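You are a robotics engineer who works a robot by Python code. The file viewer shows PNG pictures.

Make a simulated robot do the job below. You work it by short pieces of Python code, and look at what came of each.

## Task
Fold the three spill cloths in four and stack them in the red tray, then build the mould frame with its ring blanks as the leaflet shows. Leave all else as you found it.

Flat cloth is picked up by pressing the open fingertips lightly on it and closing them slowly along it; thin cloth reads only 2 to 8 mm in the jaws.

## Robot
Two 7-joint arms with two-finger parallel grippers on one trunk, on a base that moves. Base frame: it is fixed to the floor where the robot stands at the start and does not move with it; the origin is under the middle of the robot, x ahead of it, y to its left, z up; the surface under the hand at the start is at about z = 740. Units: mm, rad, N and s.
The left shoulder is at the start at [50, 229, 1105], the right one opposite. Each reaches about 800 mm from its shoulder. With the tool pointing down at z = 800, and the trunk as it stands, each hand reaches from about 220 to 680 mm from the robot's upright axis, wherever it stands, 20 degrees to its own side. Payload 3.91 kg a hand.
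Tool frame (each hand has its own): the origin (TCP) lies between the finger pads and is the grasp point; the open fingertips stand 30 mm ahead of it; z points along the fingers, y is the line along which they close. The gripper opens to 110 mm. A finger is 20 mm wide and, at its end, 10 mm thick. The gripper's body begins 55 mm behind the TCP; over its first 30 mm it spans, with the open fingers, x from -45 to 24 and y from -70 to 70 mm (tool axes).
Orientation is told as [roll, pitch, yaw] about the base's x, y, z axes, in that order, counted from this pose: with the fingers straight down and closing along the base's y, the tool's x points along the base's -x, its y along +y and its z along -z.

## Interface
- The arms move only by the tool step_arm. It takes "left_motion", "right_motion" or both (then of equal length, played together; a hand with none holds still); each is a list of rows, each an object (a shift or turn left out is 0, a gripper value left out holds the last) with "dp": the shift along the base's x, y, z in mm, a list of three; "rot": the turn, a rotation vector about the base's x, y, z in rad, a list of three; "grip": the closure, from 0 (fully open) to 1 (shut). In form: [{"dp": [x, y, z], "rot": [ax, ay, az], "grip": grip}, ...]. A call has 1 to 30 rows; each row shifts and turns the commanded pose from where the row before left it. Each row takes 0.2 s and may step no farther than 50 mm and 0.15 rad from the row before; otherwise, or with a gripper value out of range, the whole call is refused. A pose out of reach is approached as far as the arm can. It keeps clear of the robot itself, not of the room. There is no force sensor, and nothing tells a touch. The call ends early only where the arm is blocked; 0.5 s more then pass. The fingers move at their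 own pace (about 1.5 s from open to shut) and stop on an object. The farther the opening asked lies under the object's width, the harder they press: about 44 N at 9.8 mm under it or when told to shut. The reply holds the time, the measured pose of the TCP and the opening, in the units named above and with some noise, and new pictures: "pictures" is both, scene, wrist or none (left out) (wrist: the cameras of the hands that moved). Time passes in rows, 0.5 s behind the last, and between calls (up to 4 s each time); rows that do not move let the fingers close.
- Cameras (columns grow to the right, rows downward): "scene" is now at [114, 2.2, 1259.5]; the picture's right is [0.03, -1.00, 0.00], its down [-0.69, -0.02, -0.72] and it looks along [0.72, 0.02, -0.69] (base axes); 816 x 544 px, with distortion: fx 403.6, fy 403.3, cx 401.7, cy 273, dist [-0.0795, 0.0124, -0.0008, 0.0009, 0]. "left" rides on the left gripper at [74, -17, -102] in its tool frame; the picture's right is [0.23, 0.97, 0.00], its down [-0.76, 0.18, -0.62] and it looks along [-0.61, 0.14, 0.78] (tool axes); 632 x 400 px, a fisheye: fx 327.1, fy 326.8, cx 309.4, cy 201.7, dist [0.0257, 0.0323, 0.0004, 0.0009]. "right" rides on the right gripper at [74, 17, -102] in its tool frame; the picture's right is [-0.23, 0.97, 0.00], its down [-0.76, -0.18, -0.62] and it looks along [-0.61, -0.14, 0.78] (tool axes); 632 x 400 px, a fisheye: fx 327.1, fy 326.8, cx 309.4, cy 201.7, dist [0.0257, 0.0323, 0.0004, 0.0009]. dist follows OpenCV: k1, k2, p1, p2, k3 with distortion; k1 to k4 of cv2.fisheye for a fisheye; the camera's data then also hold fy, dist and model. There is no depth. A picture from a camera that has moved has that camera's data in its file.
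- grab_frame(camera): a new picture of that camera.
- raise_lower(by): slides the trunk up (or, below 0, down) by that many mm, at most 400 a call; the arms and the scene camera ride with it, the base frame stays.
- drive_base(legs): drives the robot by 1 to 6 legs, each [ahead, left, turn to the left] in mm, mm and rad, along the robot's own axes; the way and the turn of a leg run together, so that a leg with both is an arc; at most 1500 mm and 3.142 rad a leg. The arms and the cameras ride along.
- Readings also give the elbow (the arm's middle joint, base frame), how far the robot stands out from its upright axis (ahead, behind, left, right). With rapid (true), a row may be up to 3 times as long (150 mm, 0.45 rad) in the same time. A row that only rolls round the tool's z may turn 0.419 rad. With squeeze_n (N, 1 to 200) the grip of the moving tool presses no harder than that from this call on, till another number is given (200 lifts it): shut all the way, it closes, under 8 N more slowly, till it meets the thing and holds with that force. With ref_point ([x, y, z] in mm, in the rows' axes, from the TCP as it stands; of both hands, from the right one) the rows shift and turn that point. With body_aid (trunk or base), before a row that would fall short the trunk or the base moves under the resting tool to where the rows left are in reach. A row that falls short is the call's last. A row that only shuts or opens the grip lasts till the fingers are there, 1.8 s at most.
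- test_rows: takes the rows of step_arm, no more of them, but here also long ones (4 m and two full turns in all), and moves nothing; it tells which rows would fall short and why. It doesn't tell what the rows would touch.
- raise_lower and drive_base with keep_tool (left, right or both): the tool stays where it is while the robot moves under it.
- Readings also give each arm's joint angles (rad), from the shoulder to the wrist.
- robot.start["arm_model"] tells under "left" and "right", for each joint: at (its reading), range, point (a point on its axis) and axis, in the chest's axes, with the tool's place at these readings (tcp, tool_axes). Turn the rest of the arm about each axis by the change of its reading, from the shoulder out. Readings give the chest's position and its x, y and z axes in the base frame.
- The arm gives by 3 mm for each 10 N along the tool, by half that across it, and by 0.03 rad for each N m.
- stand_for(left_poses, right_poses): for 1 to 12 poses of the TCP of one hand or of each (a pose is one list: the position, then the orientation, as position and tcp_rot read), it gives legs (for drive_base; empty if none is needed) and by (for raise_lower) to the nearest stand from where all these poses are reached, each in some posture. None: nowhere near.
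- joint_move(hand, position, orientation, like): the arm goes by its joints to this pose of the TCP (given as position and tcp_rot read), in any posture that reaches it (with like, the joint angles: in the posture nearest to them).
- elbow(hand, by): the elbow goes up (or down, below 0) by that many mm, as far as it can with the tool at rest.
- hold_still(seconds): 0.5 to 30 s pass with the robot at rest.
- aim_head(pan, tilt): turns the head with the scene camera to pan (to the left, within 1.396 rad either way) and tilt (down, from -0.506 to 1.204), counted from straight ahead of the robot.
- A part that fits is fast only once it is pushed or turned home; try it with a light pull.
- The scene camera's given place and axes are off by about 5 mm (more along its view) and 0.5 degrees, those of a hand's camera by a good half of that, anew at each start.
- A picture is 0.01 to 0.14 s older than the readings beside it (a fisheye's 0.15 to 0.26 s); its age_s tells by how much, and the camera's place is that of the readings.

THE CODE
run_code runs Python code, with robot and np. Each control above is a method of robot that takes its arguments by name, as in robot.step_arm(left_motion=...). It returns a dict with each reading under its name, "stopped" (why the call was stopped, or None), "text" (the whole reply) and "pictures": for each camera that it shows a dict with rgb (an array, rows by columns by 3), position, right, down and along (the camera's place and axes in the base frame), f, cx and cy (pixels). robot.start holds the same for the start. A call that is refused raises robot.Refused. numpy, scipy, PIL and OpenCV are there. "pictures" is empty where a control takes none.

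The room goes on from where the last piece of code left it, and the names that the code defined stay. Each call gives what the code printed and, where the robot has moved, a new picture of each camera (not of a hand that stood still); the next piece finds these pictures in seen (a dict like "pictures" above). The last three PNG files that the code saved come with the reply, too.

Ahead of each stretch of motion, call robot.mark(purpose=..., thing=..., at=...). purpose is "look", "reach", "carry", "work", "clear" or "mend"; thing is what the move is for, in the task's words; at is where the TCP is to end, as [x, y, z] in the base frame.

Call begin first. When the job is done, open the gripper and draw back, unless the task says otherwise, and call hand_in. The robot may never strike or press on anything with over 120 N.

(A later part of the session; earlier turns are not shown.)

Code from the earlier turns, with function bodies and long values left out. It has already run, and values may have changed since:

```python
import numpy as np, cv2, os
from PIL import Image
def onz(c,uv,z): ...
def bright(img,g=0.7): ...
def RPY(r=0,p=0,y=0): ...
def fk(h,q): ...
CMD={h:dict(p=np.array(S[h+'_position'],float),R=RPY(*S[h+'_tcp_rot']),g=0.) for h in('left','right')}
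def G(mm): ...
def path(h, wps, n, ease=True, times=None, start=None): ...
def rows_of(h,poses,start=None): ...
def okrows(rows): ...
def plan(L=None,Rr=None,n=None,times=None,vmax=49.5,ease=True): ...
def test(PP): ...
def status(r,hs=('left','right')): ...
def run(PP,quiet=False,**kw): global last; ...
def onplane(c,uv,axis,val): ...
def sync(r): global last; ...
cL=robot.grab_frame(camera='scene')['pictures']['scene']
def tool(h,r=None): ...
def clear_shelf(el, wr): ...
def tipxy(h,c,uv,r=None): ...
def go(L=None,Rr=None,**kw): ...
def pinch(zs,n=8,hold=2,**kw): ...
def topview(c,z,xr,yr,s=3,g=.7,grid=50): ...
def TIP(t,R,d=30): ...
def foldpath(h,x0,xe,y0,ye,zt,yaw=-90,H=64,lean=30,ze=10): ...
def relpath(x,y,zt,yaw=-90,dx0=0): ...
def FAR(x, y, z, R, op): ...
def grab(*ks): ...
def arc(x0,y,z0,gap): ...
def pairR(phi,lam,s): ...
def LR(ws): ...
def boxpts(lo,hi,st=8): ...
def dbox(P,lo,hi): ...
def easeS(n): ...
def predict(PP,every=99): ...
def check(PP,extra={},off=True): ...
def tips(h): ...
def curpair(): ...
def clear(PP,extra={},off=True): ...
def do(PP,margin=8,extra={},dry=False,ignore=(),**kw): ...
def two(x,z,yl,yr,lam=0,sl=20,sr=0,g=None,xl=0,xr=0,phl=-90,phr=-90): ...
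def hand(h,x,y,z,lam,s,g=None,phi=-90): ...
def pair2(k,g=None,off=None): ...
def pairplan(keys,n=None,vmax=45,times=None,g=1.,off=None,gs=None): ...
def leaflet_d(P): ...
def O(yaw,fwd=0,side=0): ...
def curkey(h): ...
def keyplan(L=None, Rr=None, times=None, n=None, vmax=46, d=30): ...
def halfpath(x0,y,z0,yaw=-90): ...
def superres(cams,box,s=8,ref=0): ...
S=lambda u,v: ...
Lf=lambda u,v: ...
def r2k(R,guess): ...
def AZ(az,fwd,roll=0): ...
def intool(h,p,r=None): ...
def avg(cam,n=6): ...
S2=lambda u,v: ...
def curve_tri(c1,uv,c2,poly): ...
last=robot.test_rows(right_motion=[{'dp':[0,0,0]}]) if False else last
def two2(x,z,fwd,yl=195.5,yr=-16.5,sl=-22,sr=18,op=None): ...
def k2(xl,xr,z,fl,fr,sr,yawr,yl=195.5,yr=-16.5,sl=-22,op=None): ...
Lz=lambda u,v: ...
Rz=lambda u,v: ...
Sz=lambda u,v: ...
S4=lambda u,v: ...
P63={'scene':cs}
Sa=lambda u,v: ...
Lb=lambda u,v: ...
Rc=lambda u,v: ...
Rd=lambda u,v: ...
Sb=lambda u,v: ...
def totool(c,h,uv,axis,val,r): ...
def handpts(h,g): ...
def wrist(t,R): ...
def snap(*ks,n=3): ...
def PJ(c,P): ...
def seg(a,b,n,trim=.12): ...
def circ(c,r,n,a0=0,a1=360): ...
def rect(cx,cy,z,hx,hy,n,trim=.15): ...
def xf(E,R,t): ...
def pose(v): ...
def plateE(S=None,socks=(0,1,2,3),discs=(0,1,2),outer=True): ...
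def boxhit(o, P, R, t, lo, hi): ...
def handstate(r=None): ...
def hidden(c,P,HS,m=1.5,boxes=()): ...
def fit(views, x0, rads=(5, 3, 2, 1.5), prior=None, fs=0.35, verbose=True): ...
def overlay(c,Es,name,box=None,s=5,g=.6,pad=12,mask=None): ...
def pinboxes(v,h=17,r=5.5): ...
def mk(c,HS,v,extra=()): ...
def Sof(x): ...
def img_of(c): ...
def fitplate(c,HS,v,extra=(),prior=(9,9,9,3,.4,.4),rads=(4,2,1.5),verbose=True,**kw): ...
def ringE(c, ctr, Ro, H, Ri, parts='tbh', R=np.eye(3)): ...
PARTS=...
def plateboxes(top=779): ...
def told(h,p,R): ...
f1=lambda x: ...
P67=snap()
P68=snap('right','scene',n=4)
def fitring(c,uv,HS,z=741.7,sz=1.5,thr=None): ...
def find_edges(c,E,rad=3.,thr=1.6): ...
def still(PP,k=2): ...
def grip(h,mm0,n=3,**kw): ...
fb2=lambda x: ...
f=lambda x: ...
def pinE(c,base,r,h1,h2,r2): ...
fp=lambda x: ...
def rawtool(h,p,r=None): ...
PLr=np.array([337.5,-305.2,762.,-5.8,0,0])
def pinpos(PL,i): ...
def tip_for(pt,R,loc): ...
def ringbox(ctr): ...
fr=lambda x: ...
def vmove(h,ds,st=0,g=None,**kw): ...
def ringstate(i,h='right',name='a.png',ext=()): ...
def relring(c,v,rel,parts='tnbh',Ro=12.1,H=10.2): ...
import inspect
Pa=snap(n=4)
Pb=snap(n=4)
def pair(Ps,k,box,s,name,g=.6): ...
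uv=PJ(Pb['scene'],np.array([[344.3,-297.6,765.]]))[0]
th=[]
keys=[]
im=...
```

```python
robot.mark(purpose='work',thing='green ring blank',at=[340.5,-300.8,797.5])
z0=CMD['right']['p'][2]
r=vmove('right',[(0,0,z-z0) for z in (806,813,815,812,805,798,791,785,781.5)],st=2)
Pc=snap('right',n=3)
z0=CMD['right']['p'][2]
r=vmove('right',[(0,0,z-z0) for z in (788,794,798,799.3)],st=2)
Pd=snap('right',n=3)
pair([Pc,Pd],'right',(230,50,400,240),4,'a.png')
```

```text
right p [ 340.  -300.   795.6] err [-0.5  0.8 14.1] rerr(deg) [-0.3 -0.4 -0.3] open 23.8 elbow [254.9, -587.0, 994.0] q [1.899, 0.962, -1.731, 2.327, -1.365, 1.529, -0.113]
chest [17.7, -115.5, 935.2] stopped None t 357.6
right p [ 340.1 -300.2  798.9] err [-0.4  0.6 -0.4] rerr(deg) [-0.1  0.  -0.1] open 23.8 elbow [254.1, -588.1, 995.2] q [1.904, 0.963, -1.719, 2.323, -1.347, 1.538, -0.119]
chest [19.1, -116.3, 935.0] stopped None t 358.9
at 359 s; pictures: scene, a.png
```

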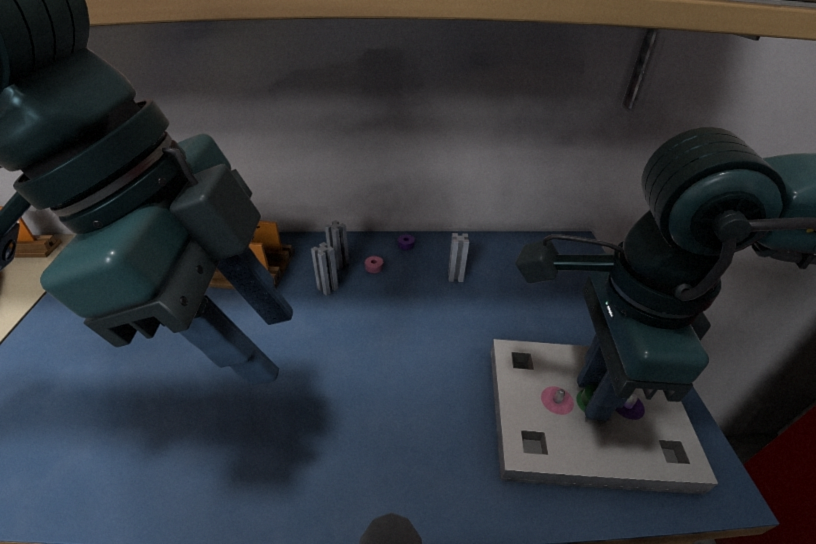

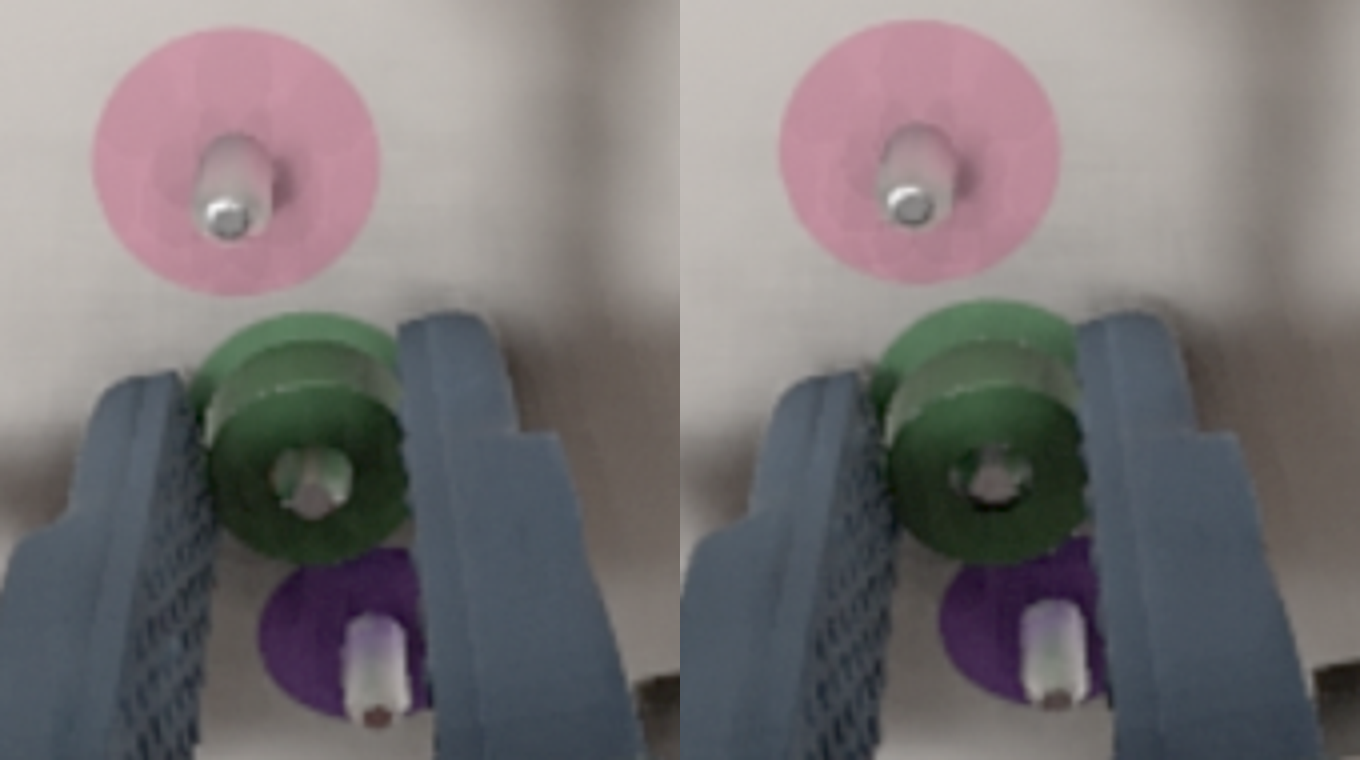

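```python
for P_ in (P67,P68):
    c=P_['right']; print(PJ(c,np.array([[567.8,-84.6,752.],[618,-129.3,752]])))
robot.mark(purpose='carry',thing='green ring blank',at=[340.5,-300.8,795])
z0=CMD['right']['p'][2]
r=vmove('right',[(0,0,796.5-z0),(0,0,795-z0)],st=0)
robot.mark(purpose='clear',thing='green ring blank',at=[340.5,-300.8,820])
r=vmove('right',[(0,0,0)],g=G(36))
robot.mark(purpose='reach',thing='pink ring blank',at=[565,-83,795])
PP=keyplan(Rr=[(340.5,-300.8,786,-96,0,0,40),(372,-268,792,-96,2,0,44),(450,-175,782,-96,2,0,44),(520,-105,774,-96,0,0,44),(565,-83,766,-96,0,0,44)],times=[1.3,2.6,5.4,7.8,9.6],n=12)
predict(PP)
do(still(PP,2),extra=PARTS,dry=True)
```

```text
[[ 340.9 -297.8]
 [ 500.3 -207.8]]
[[ 327.9 -515.4]
 [ 524.9 -414.9]]
right p [ 340.3 -300.1  795.6] err [-0.2  0.7  0.6] rerr(deg) [-0.1  0.  -0.1] open 23.8 elbow [254.3, -588.1, 993.9] q [1.895, 0.963, -1.724, 2.325, -1.358, 1.531, -0.117]
chest [19.1, -116.3, 935.0] stopped None t 359.5
right p [ 340.1 -300.   794.6] err [-0.4  0.8 -0.4] rerr(deg) [-0.1  0.  -0.1] open 35.8 elbow [255.0, -587.9, 992.9] q [1.894, 0.963, -1.724, 2.327, -1.361, 1.531, -0.117]
chest [19.1, -116.3, 935.0] stopped None t 360.1
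right 11 [565. -83. 796.] e0 elb [ 374.2 -315.4  985.3] wr [565.1 -83.  986. ] shelf 26 [1.74, -0.03, -1.71, 0.93, -1.35, 1.56, -0.52]
right forearm-shelf room 12
{'right shelf': (9, 4), 'right wall': (27, 11), 'right postA': (30, 11), 'right postB': (25, 11), 'right postC': (35, 6), 'right zmin': (764, 11), 'right forearm': (12, 7)}
14 rows: every row is in reach
at 360 s; pictures: scene, right
```

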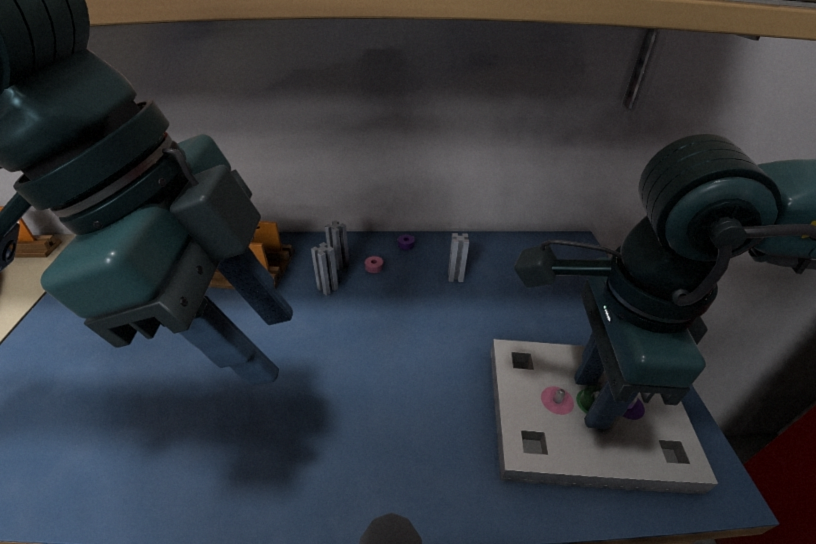

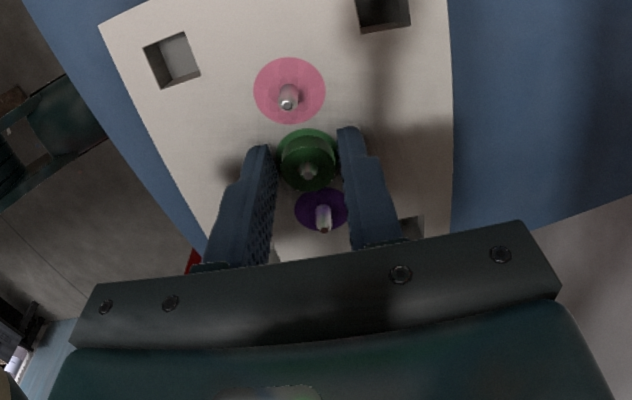

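```python
P72=snap(n=4); HS=handstate(); c=P72['right']
rb=pinpos(PLr,1)
PR=fitplate(c,HS,PLr,extra=ringbox(rb+[0,0,1]),prior=(9,9,9,3,.3,.3))
f=lambda x: relring(c,PR,(x[0],x[1],0),Ro=x[2],H=x[3])
x,_=fit([(c,f,lambda P:hidden(c,P,HS,m=1.2))],[0,0,12.3,10.4],rads=(2,1.5,1.2))
overlay(c,[xf(plateE(),*pose(PR)),f(x)],'a.png',box=(230,50,400,240),s=6,mask=lambda P:hidden(c,P,HS))
PP=keyplan(Rr=[(340.5,-300.8,785,-96,0,0,40),(372,-268,787,-96,3,0,44),(450,-175,774,-96,4,0,44),(520,-105,768,-96,2,0,44),(565,-83,764,-96,0,0,44)],times=[1.3,2.6,5.4,7.8,9.6],n=12)
predict(PP)
do(still(PP,2),extra=PARTS)
P73=snap(n=4)
```

```text
n [166] sig 0.23 px x [337.38, -305.57, 761.56, -5.72, -0.07, 0.19] +- [0.03, 0.02, 0.05, 0.02, 0.06, 0.06]
n [70] sig 0.18 px x [-0.12, -0.48, 12.48, 10.17] +- [0.03, 0.05, 0.03, 0.11]
a.png (230, 50, 400, 240) 6
right 11 [565. -83. 794.] e0 elb [ 374.6 -315.7  983.4] wr [565.1 -83.  984. ] shelf 28 [1.74, -0.03, -1.71, 0.93, -1.36, 1.56, -0.52]
right forearm-shelf room 14
{'right shelf': (17, 4), 'right wall': (27, 11), 'right postA': (30, 11), 'right postB': (25, 11), 'right postC': (36, 6), 'right zmin': (762, 11), 'right forearm': (14, 7)}
14 rows: every row is in reach
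right p [563.9 -83.1 793.1] err [-1.1 -0.1 -0.9] rerr(deg) [ 0.2 -0.1  0.3] open 43.7 elbow [376.0, -319.0, 983.0] q [1.733, -0.017, -1.7, 0.953, -1.361, 1.553, -0.51]
chest [19.1, -116.3, 935.4] stopped None t 363.0
at 363 s; pictures: scene, right, a.png
```

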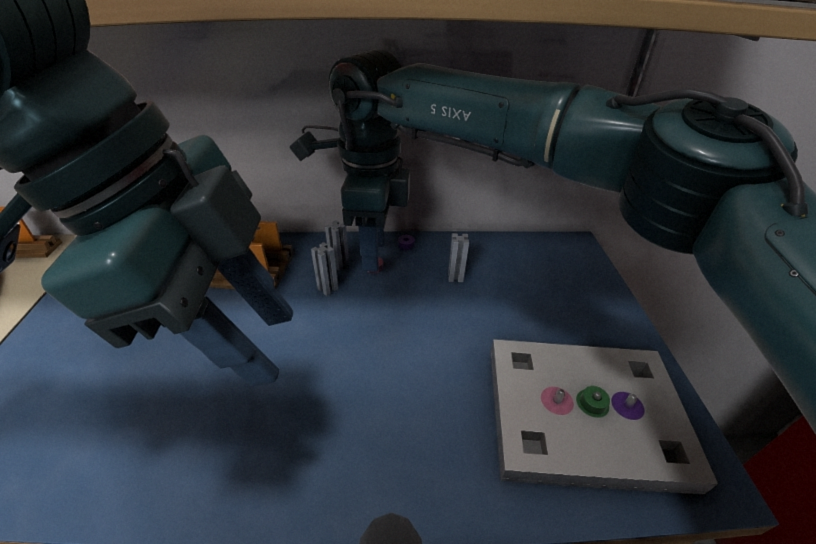

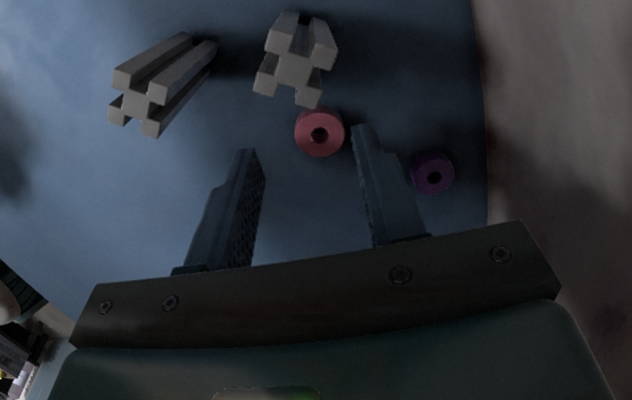

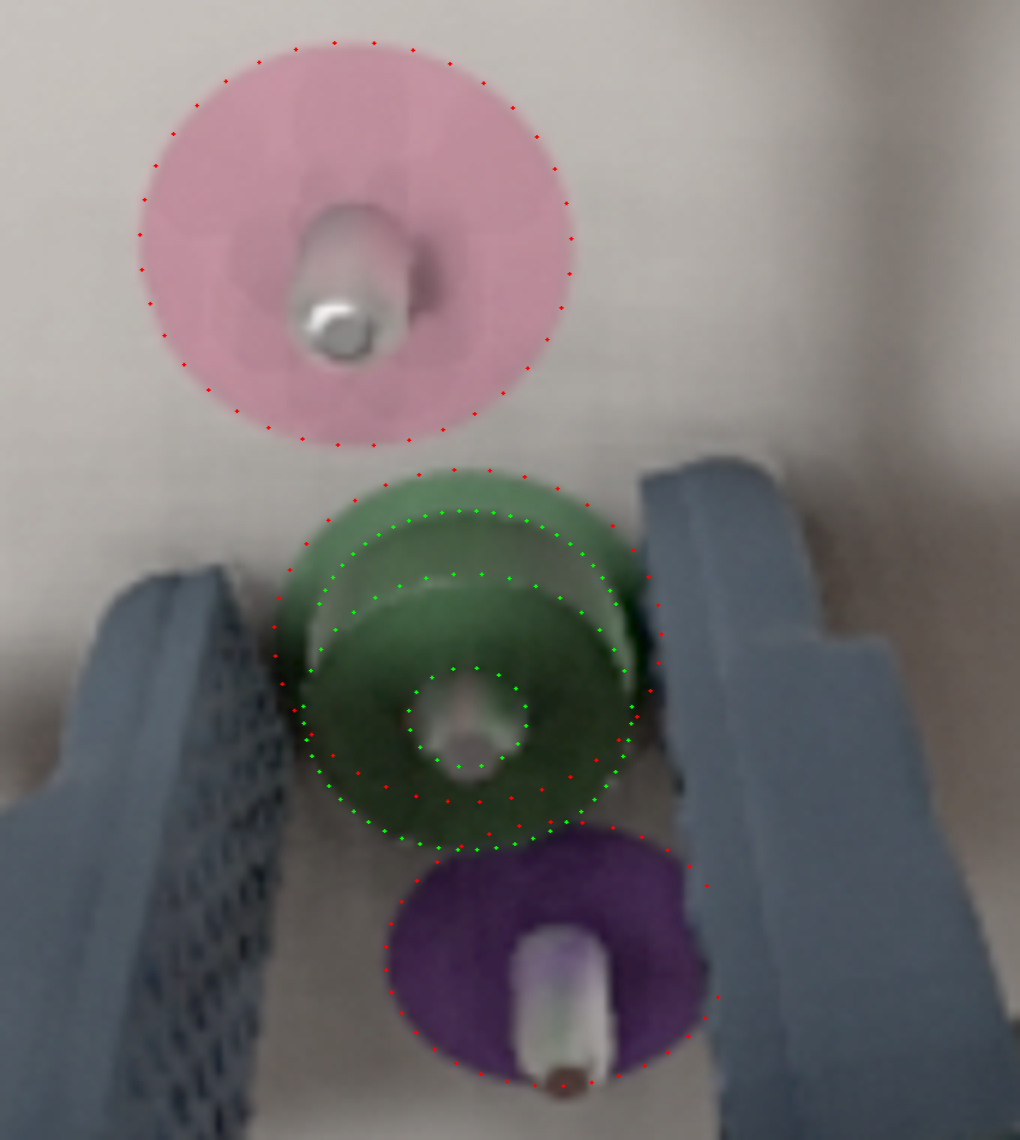

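```python
HS73=HS=handstate(); c=P73['right']
RO,RH=12.5,10.3
def fitring(c,uv,HS,z=738,sz=9,boxes=(),parts='tnbh'):
    g0=onz(c,uv,z+RH); f=lambda x: ringE(c,np.array(x[:3]),RO,RH,4.6,parts)
    x,_=fit([(c,f,lambda P:hidden(c,P,HS,m=.7,boxes=boxes))],[g0[0],g0[1],z],rads=(3,1.5,1.2),prior=[9,9,sz]); return x,f
xp,fp=fitring(c,(319,135),HS,parts='th')
xq,fq=fitring(c,(434,178),HS,parts='th')
overlay(c,[fp(xp),fq(xq)],'a.png',box=(270,80,480,220),s=6,g=.5)
Image.fromarray(bright(c['rgb'],.55)).crop((90,0,370,170)).resize((280*5,170*5),Image.BICUBIC).save('b.png')
print(intool('right',xp))
```

```text
n [44] sig 0.15 px x [568.28, -86.33, 734.64] +- [0.05, 0.16, 0.3]
n [44] sig 0.17 px x [623.56, -131.95, 735.06] +- [0.14, 0.42, 0.51]
a.png (270, 80, 480, 220) 6
[-0.5  6.5 58.5]
at 363 s; pictures: a.png, b.png
```

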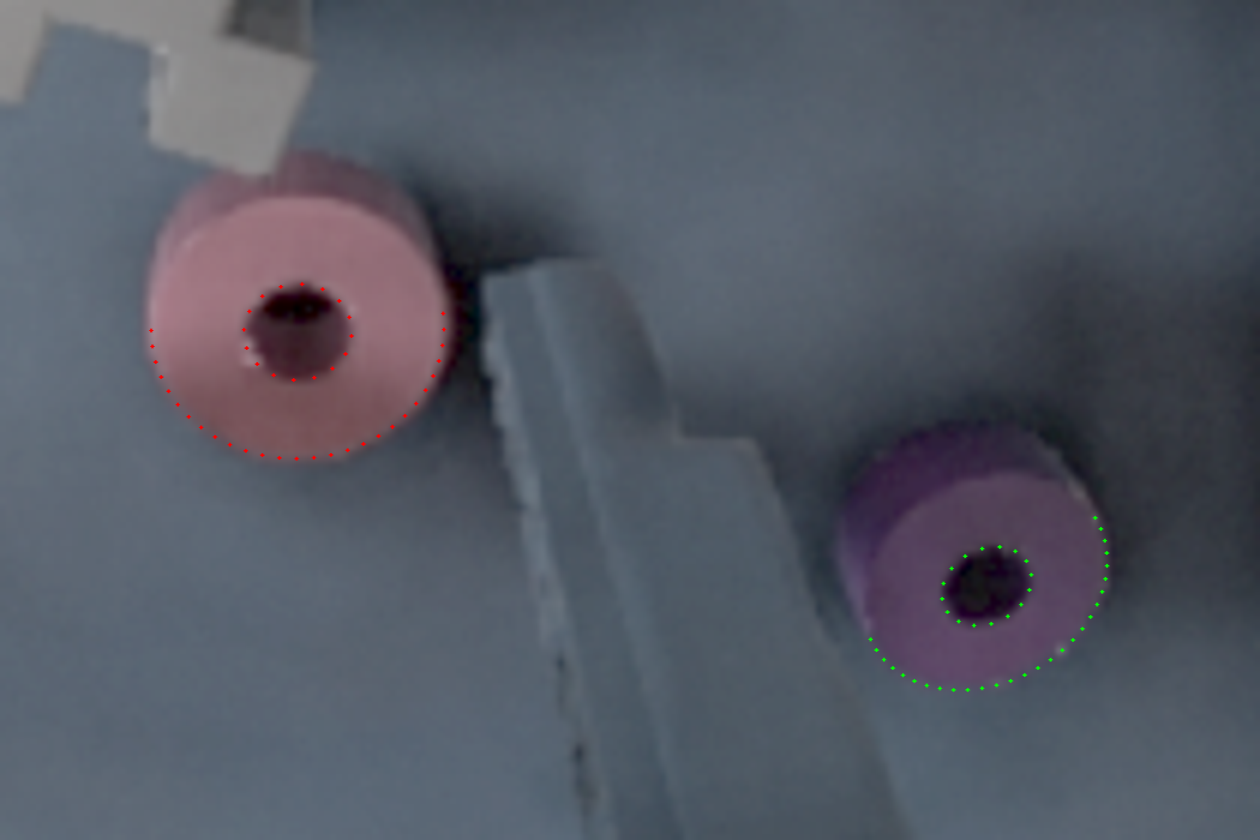

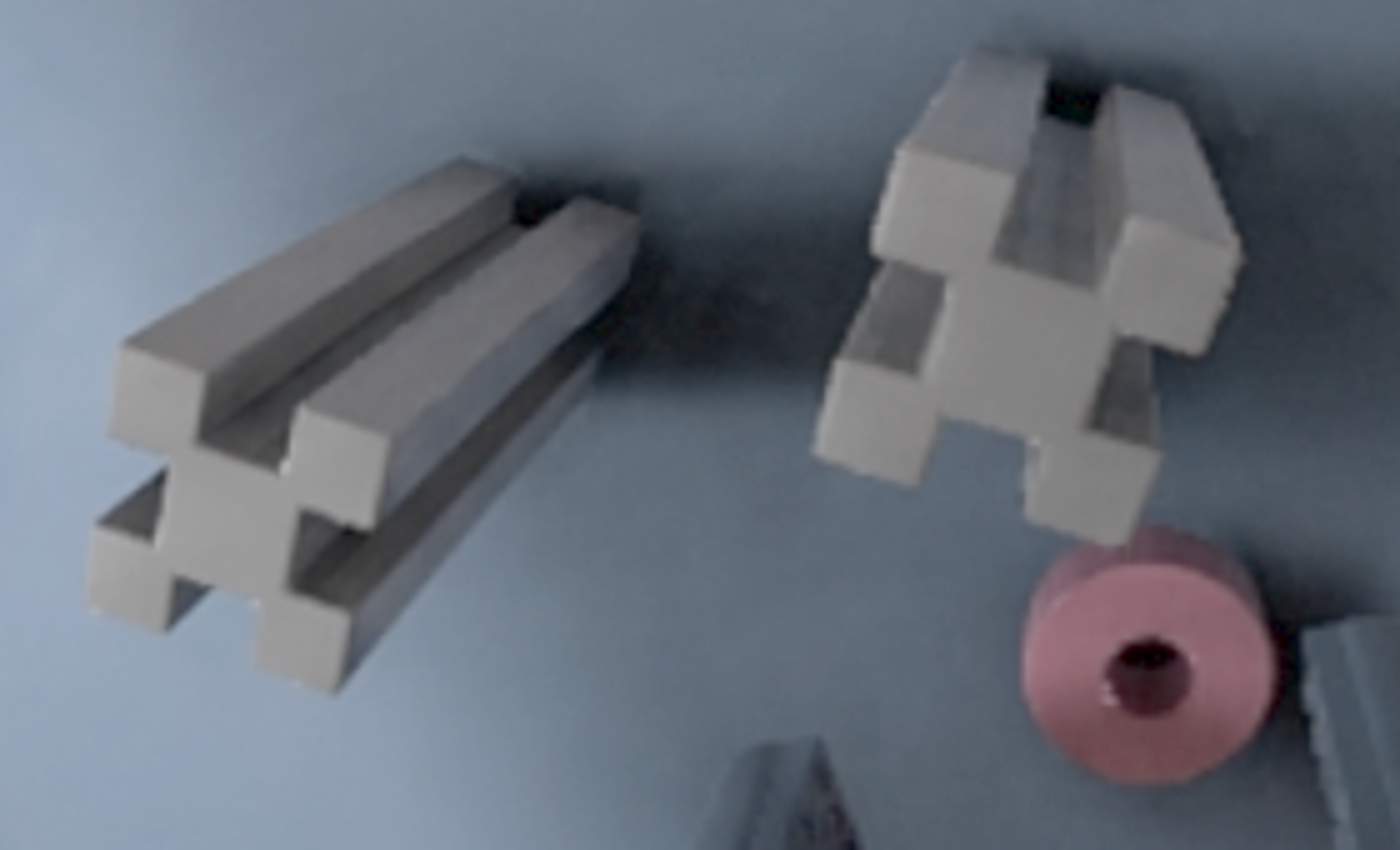

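```python
c=P73['right']; HS=HS73
xp,fp=fitring(c,(319,135),HS,parts='tn')
xq,fq=fitring(c,(434,178),HS,parts='tn')
overlay(c,[ringE(c,xp,RO,RH,4.6,'tnbh'),ringE(c,xq,RO,RH,4.6,'tnbh')],'a.png',box=(270,80,480,220),s=6,g=.5)
print(intool('right',xp))
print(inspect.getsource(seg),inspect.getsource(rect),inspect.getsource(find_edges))
# post B top corners in picture b (scale 5, origin 90,0)
for nme,pts in (('B',[(900,150),(1240,255),(1125,548),(815,455)]),('A',[(122,345),(392,437),(338,693),(87,603)])):
    for z in (795,800):
        Q=np.array([onz(c,(90+(u+.5)/5-.5,(v+.5)/5-.5),z) for u,v in pts]); print(nme,z,Q.mean(0),np.linalg.norm(Q-np.roll(Q,1,0),axis=1),np.degrees(np.arctan2(*(Q[1]-Q[0])[1::-1])))
```

```text
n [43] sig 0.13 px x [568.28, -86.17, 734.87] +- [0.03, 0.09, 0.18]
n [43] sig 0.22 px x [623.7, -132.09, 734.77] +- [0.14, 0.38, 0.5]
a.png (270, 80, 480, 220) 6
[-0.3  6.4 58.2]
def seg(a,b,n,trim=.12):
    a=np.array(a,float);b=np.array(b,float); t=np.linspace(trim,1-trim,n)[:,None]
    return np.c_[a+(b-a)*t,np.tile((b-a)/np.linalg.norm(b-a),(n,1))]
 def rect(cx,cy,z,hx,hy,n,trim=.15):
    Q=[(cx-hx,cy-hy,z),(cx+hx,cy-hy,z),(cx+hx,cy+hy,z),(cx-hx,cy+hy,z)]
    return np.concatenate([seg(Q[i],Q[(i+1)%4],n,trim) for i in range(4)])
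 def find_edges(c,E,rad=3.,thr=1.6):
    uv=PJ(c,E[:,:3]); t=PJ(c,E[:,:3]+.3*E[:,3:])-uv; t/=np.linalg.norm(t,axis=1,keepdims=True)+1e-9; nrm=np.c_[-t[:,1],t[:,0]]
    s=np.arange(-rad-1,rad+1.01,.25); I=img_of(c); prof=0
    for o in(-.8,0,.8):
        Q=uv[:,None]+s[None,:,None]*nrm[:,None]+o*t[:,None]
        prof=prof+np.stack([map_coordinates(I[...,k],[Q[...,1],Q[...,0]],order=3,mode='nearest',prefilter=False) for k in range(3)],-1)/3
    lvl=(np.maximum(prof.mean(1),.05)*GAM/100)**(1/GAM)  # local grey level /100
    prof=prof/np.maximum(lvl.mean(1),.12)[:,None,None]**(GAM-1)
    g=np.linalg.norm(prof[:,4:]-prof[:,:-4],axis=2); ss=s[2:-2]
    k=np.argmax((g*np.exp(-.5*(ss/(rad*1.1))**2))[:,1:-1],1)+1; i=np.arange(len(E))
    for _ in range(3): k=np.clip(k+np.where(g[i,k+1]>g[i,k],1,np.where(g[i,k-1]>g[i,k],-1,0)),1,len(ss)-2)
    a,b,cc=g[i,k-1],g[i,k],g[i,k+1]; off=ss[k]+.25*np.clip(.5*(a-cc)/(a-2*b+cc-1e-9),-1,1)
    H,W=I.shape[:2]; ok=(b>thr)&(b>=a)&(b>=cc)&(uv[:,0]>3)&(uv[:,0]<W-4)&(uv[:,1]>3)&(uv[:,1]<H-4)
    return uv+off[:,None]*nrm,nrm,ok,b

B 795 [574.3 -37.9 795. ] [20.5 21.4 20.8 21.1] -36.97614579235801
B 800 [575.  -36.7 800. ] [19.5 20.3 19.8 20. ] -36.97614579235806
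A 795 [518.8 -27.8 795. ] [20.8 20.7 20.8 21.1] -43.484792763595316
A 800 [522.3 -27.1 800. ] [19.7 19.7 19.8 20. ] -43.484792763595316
at 363 s; pictures: a.png
```

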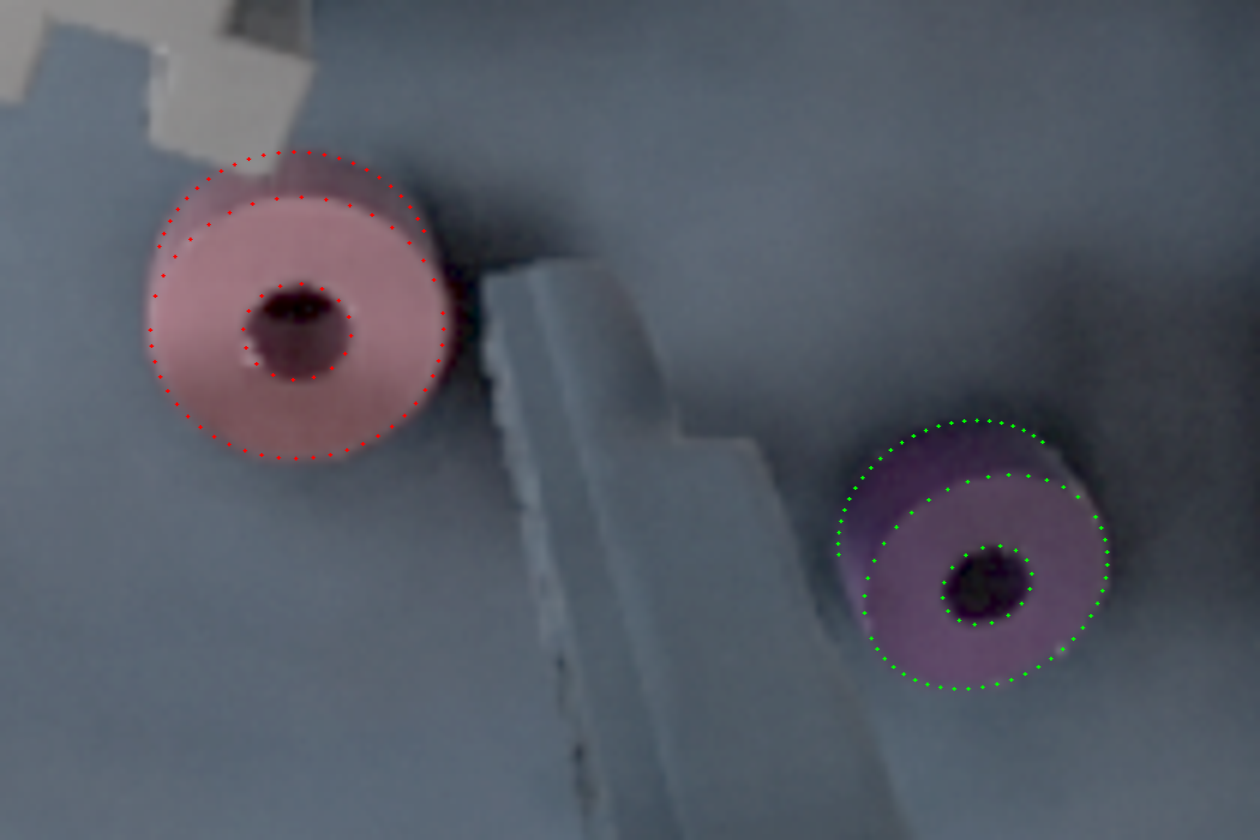

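```python
Rg=O(-96); pt=told('right',[xp[0],xp[1],770.5],Rg)+np.array([.8,0,0]); print(pt)
robot.mark(purpose='reach',thing='pink ring blank',at=pt.tolist())
PP=keyplan(Rr=[(pt[0]-1,pt[1],754,-96,0,0,42),(pt[0],pt[1],740.5,-96,0,0,38)],n=4)
do(still(PP,2),extra={k:v for k,v in PARTS.items()})
P74=snap(n=4); HS74=HS=handstate(); c=P74['right']
x2,f2=fitring(c,PJ(c,np.array([xp+[0,0,RH]]))[0],HS,z=xp[2],parts='tnh')
print(intool('right',x2))
# two-view fit with the size free
f=lambda c_:(lambda x: ringE(c_,np.array(x[:3]),x[3],RH,4.6,'tn'))
x3,_=fit([(P73['right'],f(P73['right']),lambda P:hidden(P73['right'],P,HS73,m=.7)),(c,f(c),lambda P:hidden(c,P,HS,m=.7))],[*xp,12.5],rads=(2,1.5))
overlay(c,[ringE(c,x2,RO,RH,4.6,'tnbh')],'a.png',box=(220,80,420,240),s=6,g=.5)
```

```text
[571.2 -83.9 770.5]
{'right shelf': (37, 0), 'right wall': (21, 2), 'right postA': (26, 5), 'right postB': (23, 3), 'right zmin': (739, 3), 'right forearm': (30, 0)}
6 rows: every row is in reach
right p [570.4 -84.1 770.5] err [-0.8 -0.2  0. ] rerr(deg) [ 0.2 -0.1 -0.2] open 38.5 elbow [376.9, -315.0, 970.0] q [1.693, -0.031, -1.719, 0.918, -1.382, 1.522, -0.524]
chest [19.1, -116.3, 935.4] stopped None t 364.3
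n [59] sig 0.22 px x [567.66, -85.97, 735.09] +- [0.05, 0.14, 0.24]
[ 0.2 -0.7 35.4]
n [44, 43] sig 0.44 px x [568.59, -84.01, 738.81, 12.08] +- [0.2, 0.58, 1.07, 0.1]
a.png (220, 80, 420, 240) 6
at 364 s; pictures: scene, right, a.png
```

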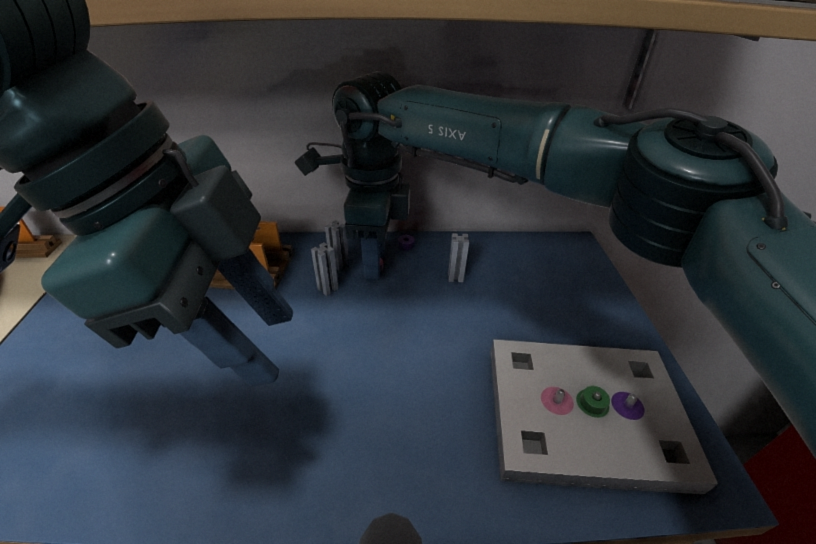

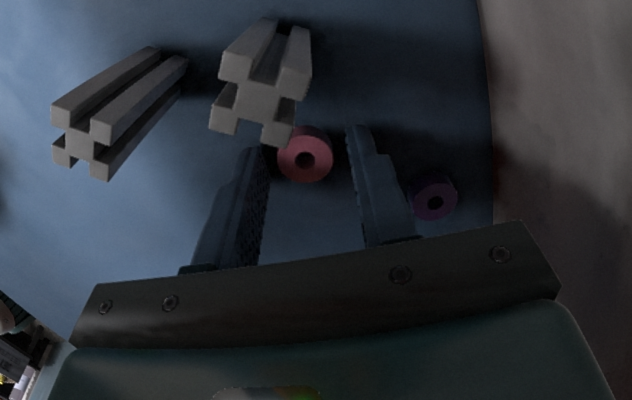

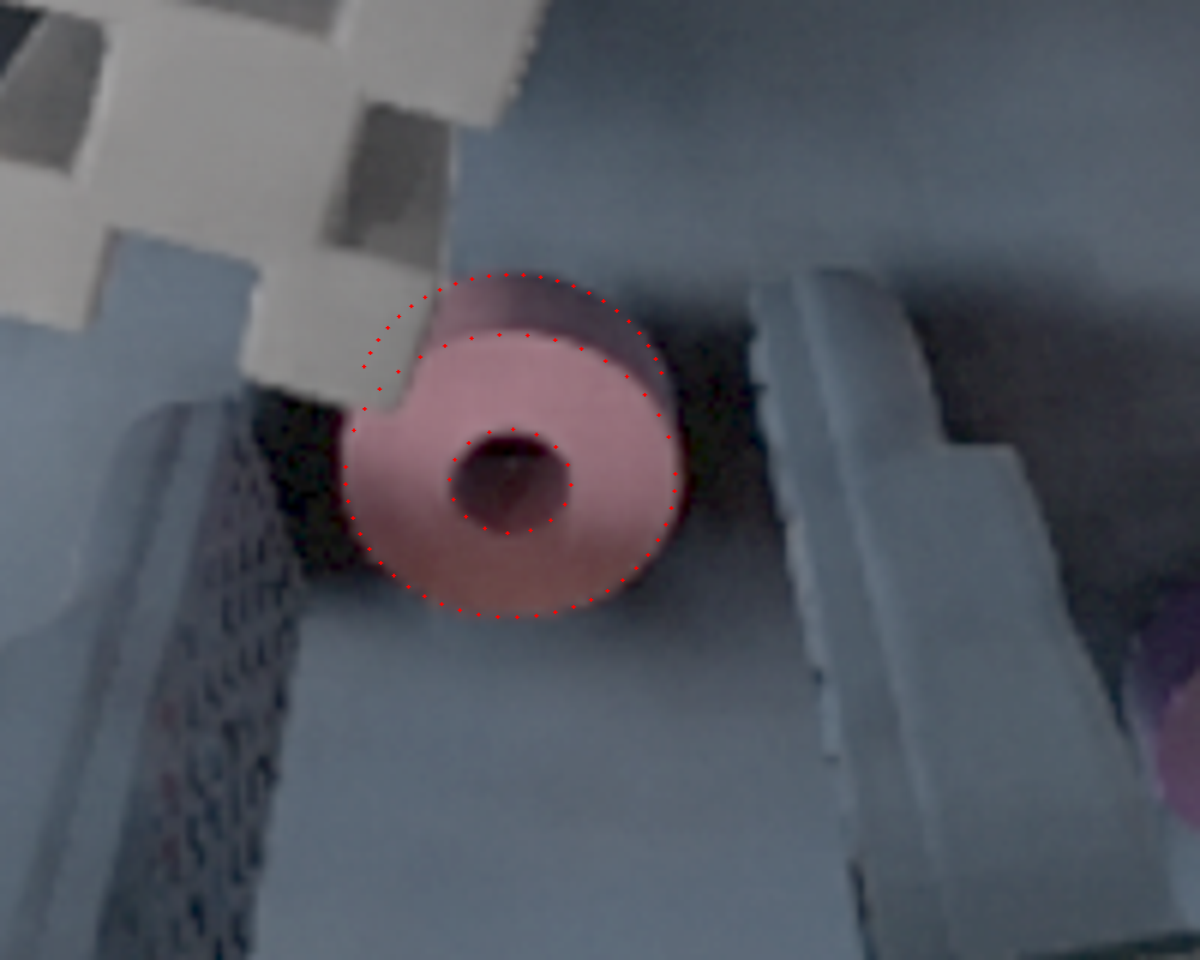

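```python
r=grip('right',36)
P75=snap('right',n=3); HS=handstate(); c=P75['right']
x4,f4=fitring(c,PJ(c,np.array([x2+[0,0,RH]]))[0],HS,z=x2[2],parts='tnh',sz=.5)
ringT=rawtool('right',x4); print('ringT',ringT)
PLr=np.array([337.38,-305.57,761.56,-5.72,-0.07,0.19])
tgt=tip_for(pinpos(PLr,0)+[0,0,19.5],Rg,ringT); print(tgt)
assert 21<last['right_opening']<26
robot.mark(purpose='carry',thing='pink ring blank',at=TIP(tgt,Rg).tolist())
PP=keyplan(Rr=[(560,-87,757,-96,0,0),(500,-125,770,-96,3,0),(420,-200,781,-96,4,0),(365,-250,787,-96,2,0),(*tgt,-96,0,0)],times=[1.2,3,5.6,7.6,9],n=12)
predict(PP)
do(still(PP,3),extra=PARTS)
```

```text
right p [570.4 -84.  770.2] err [-0.8 -0.1 -0.3] rerr(deg) [ 0.2 -0.1 -0.2] open 23.6 elbow [376.9, -315.0, 970.0] q [1.693, -0.031, -1.719, 0.918, -1.382, 1.522, -0.524]
chest [19.1, -116.3, 935.4] stopped None t 365.3
n [39] sig 0.26 px x [567.78, -85.54, 736.45] +- [0.09, 0.25, 0.41]
ringT [-1.9 -2.5 33.7]
[ 343.5 -270.1  784.8]
right 11 [ 343.5 -270.1  814.8] e0 elb [ 277.8 -563.4 1008.7] wr [ 343.5 -270.  1004.8] shelf 48 [1.92, 0.84, -1.68, 2.27, -1.3, 1.54, -0.05]
right forearm-shelf room 14
{'right shelf': (18, 6), 'right wall': (21, 0), 'right postA': (29, 0), 'right postB': (24, 0), 'right zmin': (742, 0), 'right forearm': (14, 4)}
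15 rows: every row is in reach
right p [ 343.  -270.1  814.3] err [-0.5 -0.  -0.5] rerr(deg) [-0.1 -0.1  0. ] open 23.6 elbow [277.9, -563.0, 1011.1] q [1.93, 0.845, -1.693, 2.279, -1.295, 1.532, -0.049]
chest [19.1, -116.3, 935.5] stopped None t 368.4
at 368 s; pictures: scene, right
```

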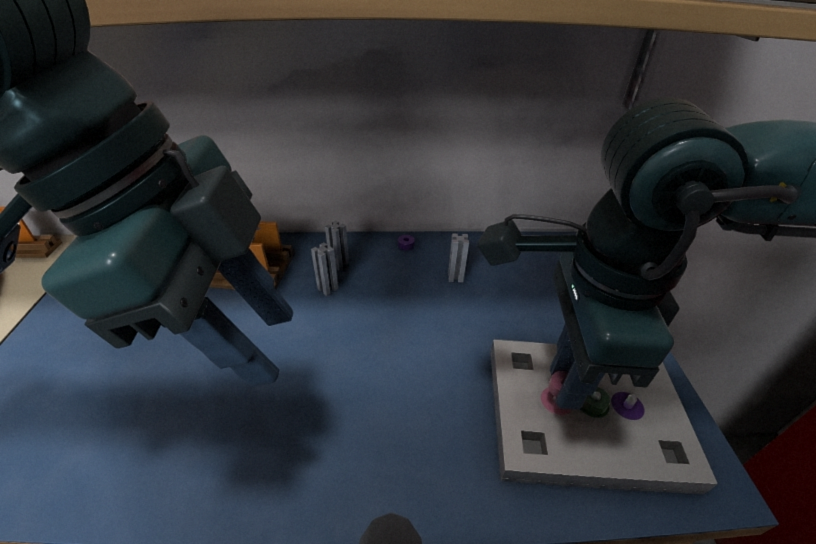

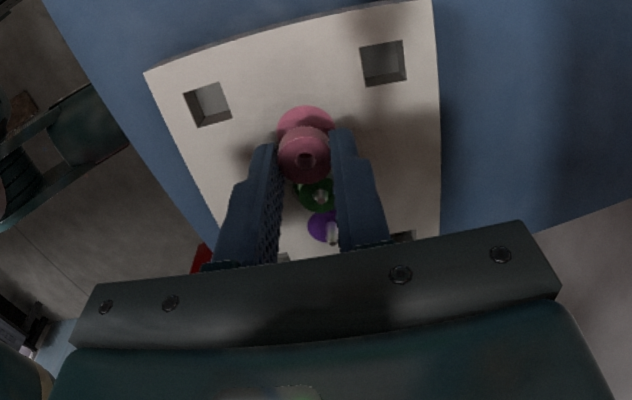

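```python
def ringstate(i,P=None,HS=None,rT=None,name='a.png',ext=(),R=np.eye(3),sz=9,parts='tnbh'):
    P=P or snap('right',n=4); HS=HS or handstate(); c=P['right']; rT=ringT if rT is None else rT; rb=HS['right'][0]+HS['right'][1]@rT
    PR=fitplate(c,HS,PLr,extra=ringbox(rb)+ringbox(pinpos(PLr,1))+list(ext),prior=(9,9,9,3,.3,.3))
    fr=lambda x: ringE(c,np.array(x[:3]),RO,RH,4.6,parts,R=R)
    x,_=fit([(c,fr,lambda P:hidden(c,P,HS,m=1.2))],rb,rads=(2,1.5,1.2),prior=[9,9,sz])
    print('ring-pin (model)',np.round(rb-pinpos(PR,i),2).tolist(),'(fit)',np.round(x-pinpos(PR,i),2).tolist(),'in tool',HS['right'][1].T@(x-HS['right'][0]))
    overlay(c,[xf(plateE(),*pose(PR)),fr(x)],name,box=(230,70,400,250),s=6,mask=lambda P:hidden(c,P,HS)); return x-pinpos(PR,i),PR
P76=snap(n=4)
d,PR=ringstate(0,P76)
d2,PR=ringstate(0,P76,parts='tnh',name=None)
# the same measure on the seated green ring, as a check
HSa={'right':(np.array([340.3,-300.5,797.5]),RPY(0.007,-0.005,-1.679),23.8),'left':handstate()['left']}
ringstate(1,Pa,HSa,np.array([-3.4+1.7,-1.8,35.7]),name='b.png')
uv=PJ(P76['left'],np.array([[352,-268,772.]]))[0]
pair([P76],'left',(int(uv[0])-35,int(uv[1])-35,int(uv[0])+35,int(uv[1])+35),12,'c.png')
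```

```text
n [158] sig 0.16 px x [337.11, -305.7, 761.73, -5.7, -0.18, 0.15] +- [0.02, 0.02, 0.05, 0.02, 0.05, 0.05]
n [56] sig 0.28 px x [340.59, -271.28, 781.12] +- [0.09, 0.18, 0.34]
ring-pin (model) [-0.11, 0.04, 18.94] (fit) [0.11, 0.54, 19.5] in tool [-1.4 -2.3 33.2]
a.png (230, 70, 400, 250) 6
n [158] sig 0.16 px x [337.11, -305.7, 761.73, -5.7, -0.18, 0.15] +- [0.02, 0.02, 0.05, 0.02, 0.05, 0.05]
n [38] sig 0.23 px x [340.81, -270.72, 782.04] +- [0.1, 0.22, 0.4]
ring-pin (model) [-0.11, 0.04, 18.94] (fit) [0.32, 1.1, 20.42] in tool [-0.8 -2.2 32.3]
n [155] sig 0.20 px x [337.4, -305.46, 761.82, -5.73, 0.03, 0.26] +- [0.02, 0.02, 0.04, 0.02, 0.04, 0.04]
n [31] sig 0.51 px x [338.55, -301.43, 764.03] +- [0.32, 0.74, 1.51]
ring-pin (model) [1.15, 3.26, -0.02] (fit) [1.15, 4.04, 2.21] in tool [-0.9 -1.9 33.5]
b.png (230, 70, 400, 250) 6
at 368 s; pictures: a.png, b.png, c.png
```

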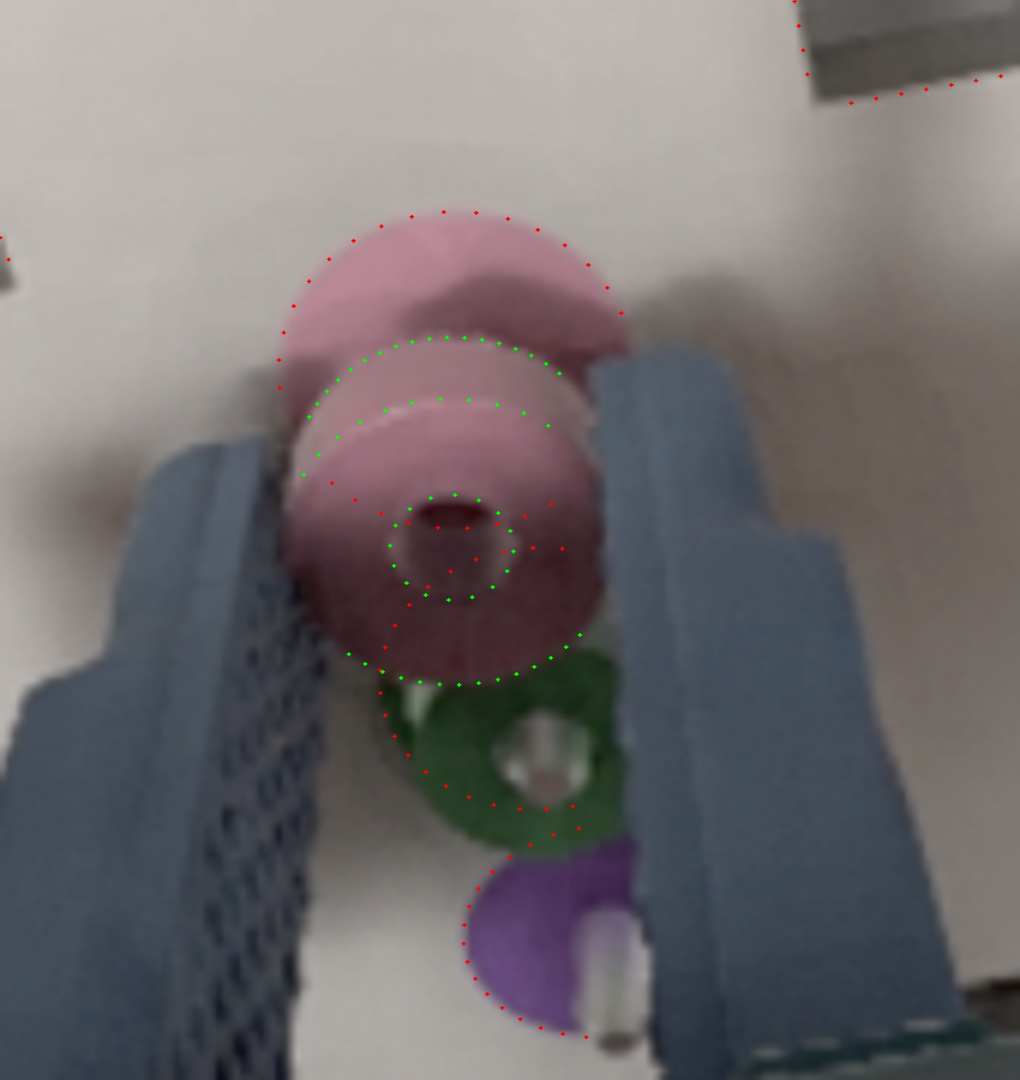

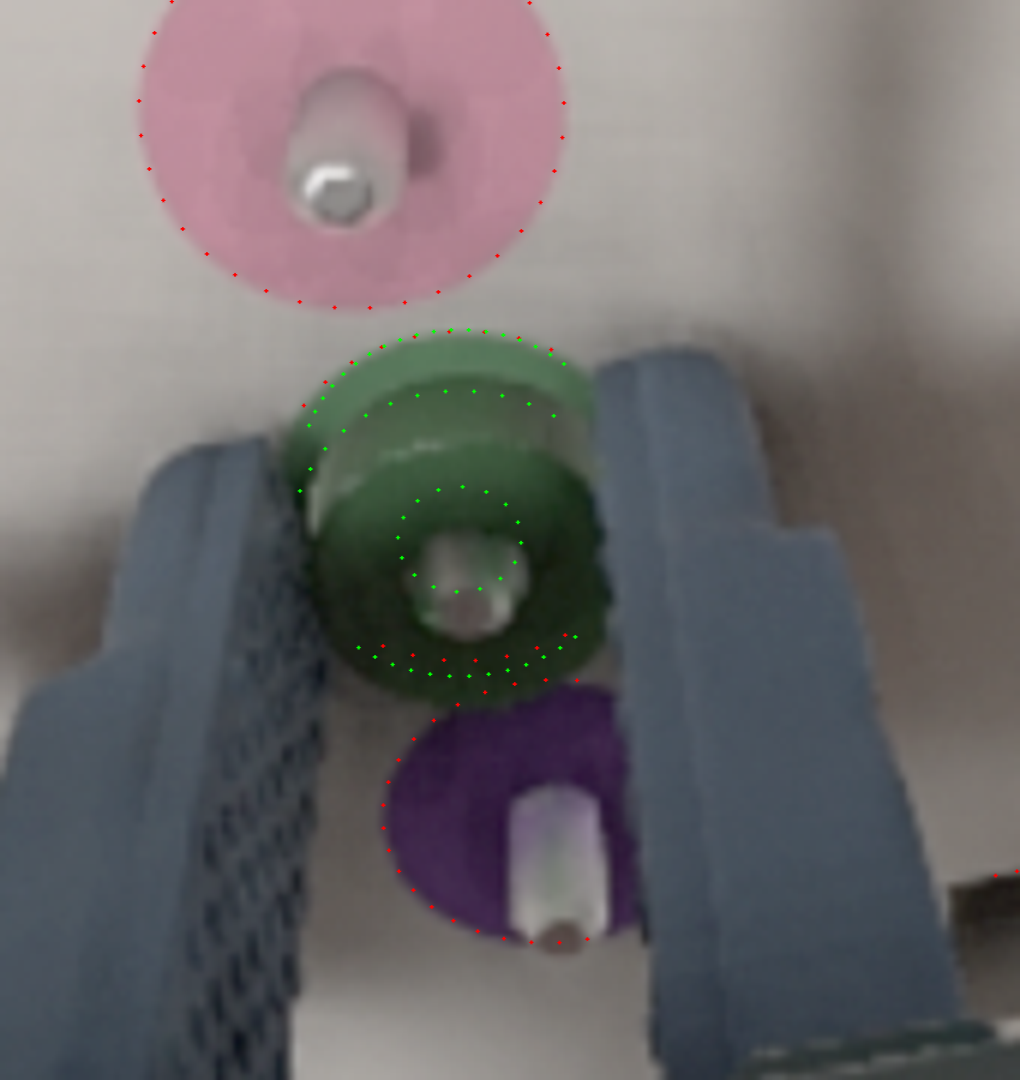

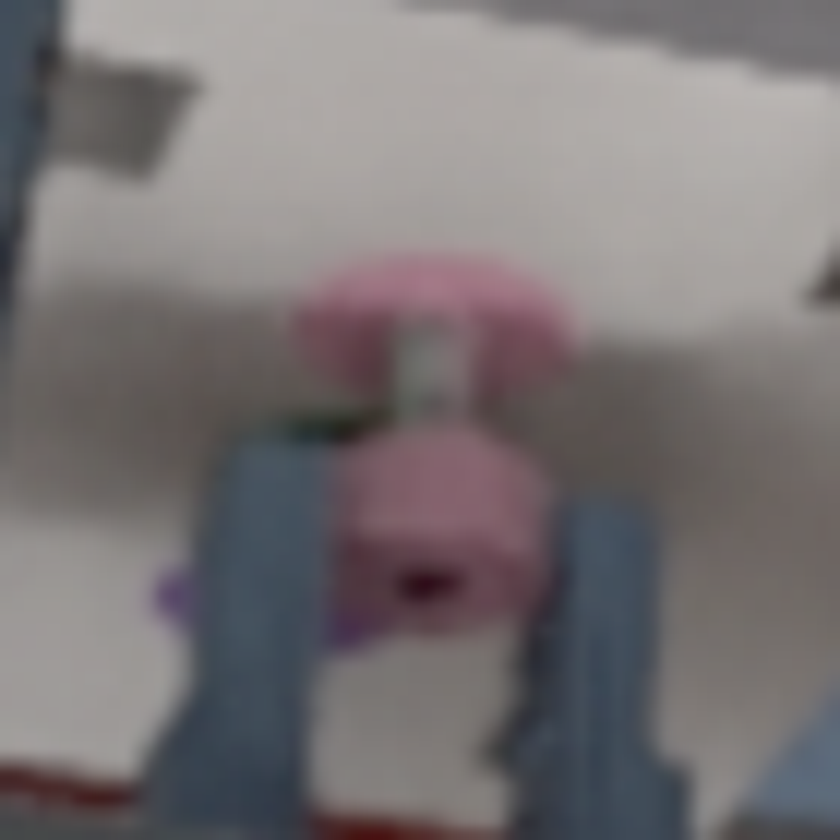

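```python
robot.mark(purpose='carry',thing='pink ring blank',at=[343.5,-270.1,795])
z0=CMD['right']['p'][2]
r=vmove('right',[(0,0,z-z0) for z in (811.5,808,804,799,794,790.5)],st=3)
P77=snap(n=4)
d,PR=ringstate(0,P77)
```

```text
right p [ 343.1 -270.5  794.6] err [-0.4 -0.4  4.1] rerr(deg) [-0.  -0.1  0. ] open 23.6 elbow [279.9, -563.9, 1001.1] q [1.887, 0.848, -1.721, 2.293, -1.358, 1.501, -0.04]
chest [18.8, -116.1, 935.4] stopped None t 370.3
n [142] sig 0.16 px x [337.38, -305.7, 761.71, -5.71, 0.05, 0.26] +- [0.02, 0.01, 0.05, 0.02, 0.06, 0.04]
n [56] sig 0.16 px x [340.79, -271.55, 761.64] +- [0.04, 0.09, 0.17]
ring-pin (model) [-0.29, -0.33, -0.88] (fit) [0.02, 0.27, -0.1] in tool [-1.3 -2.3 33. ]
a.png (230, 70, 400, 250) 6
at 370 s; pictures: scene, right, a.png
```

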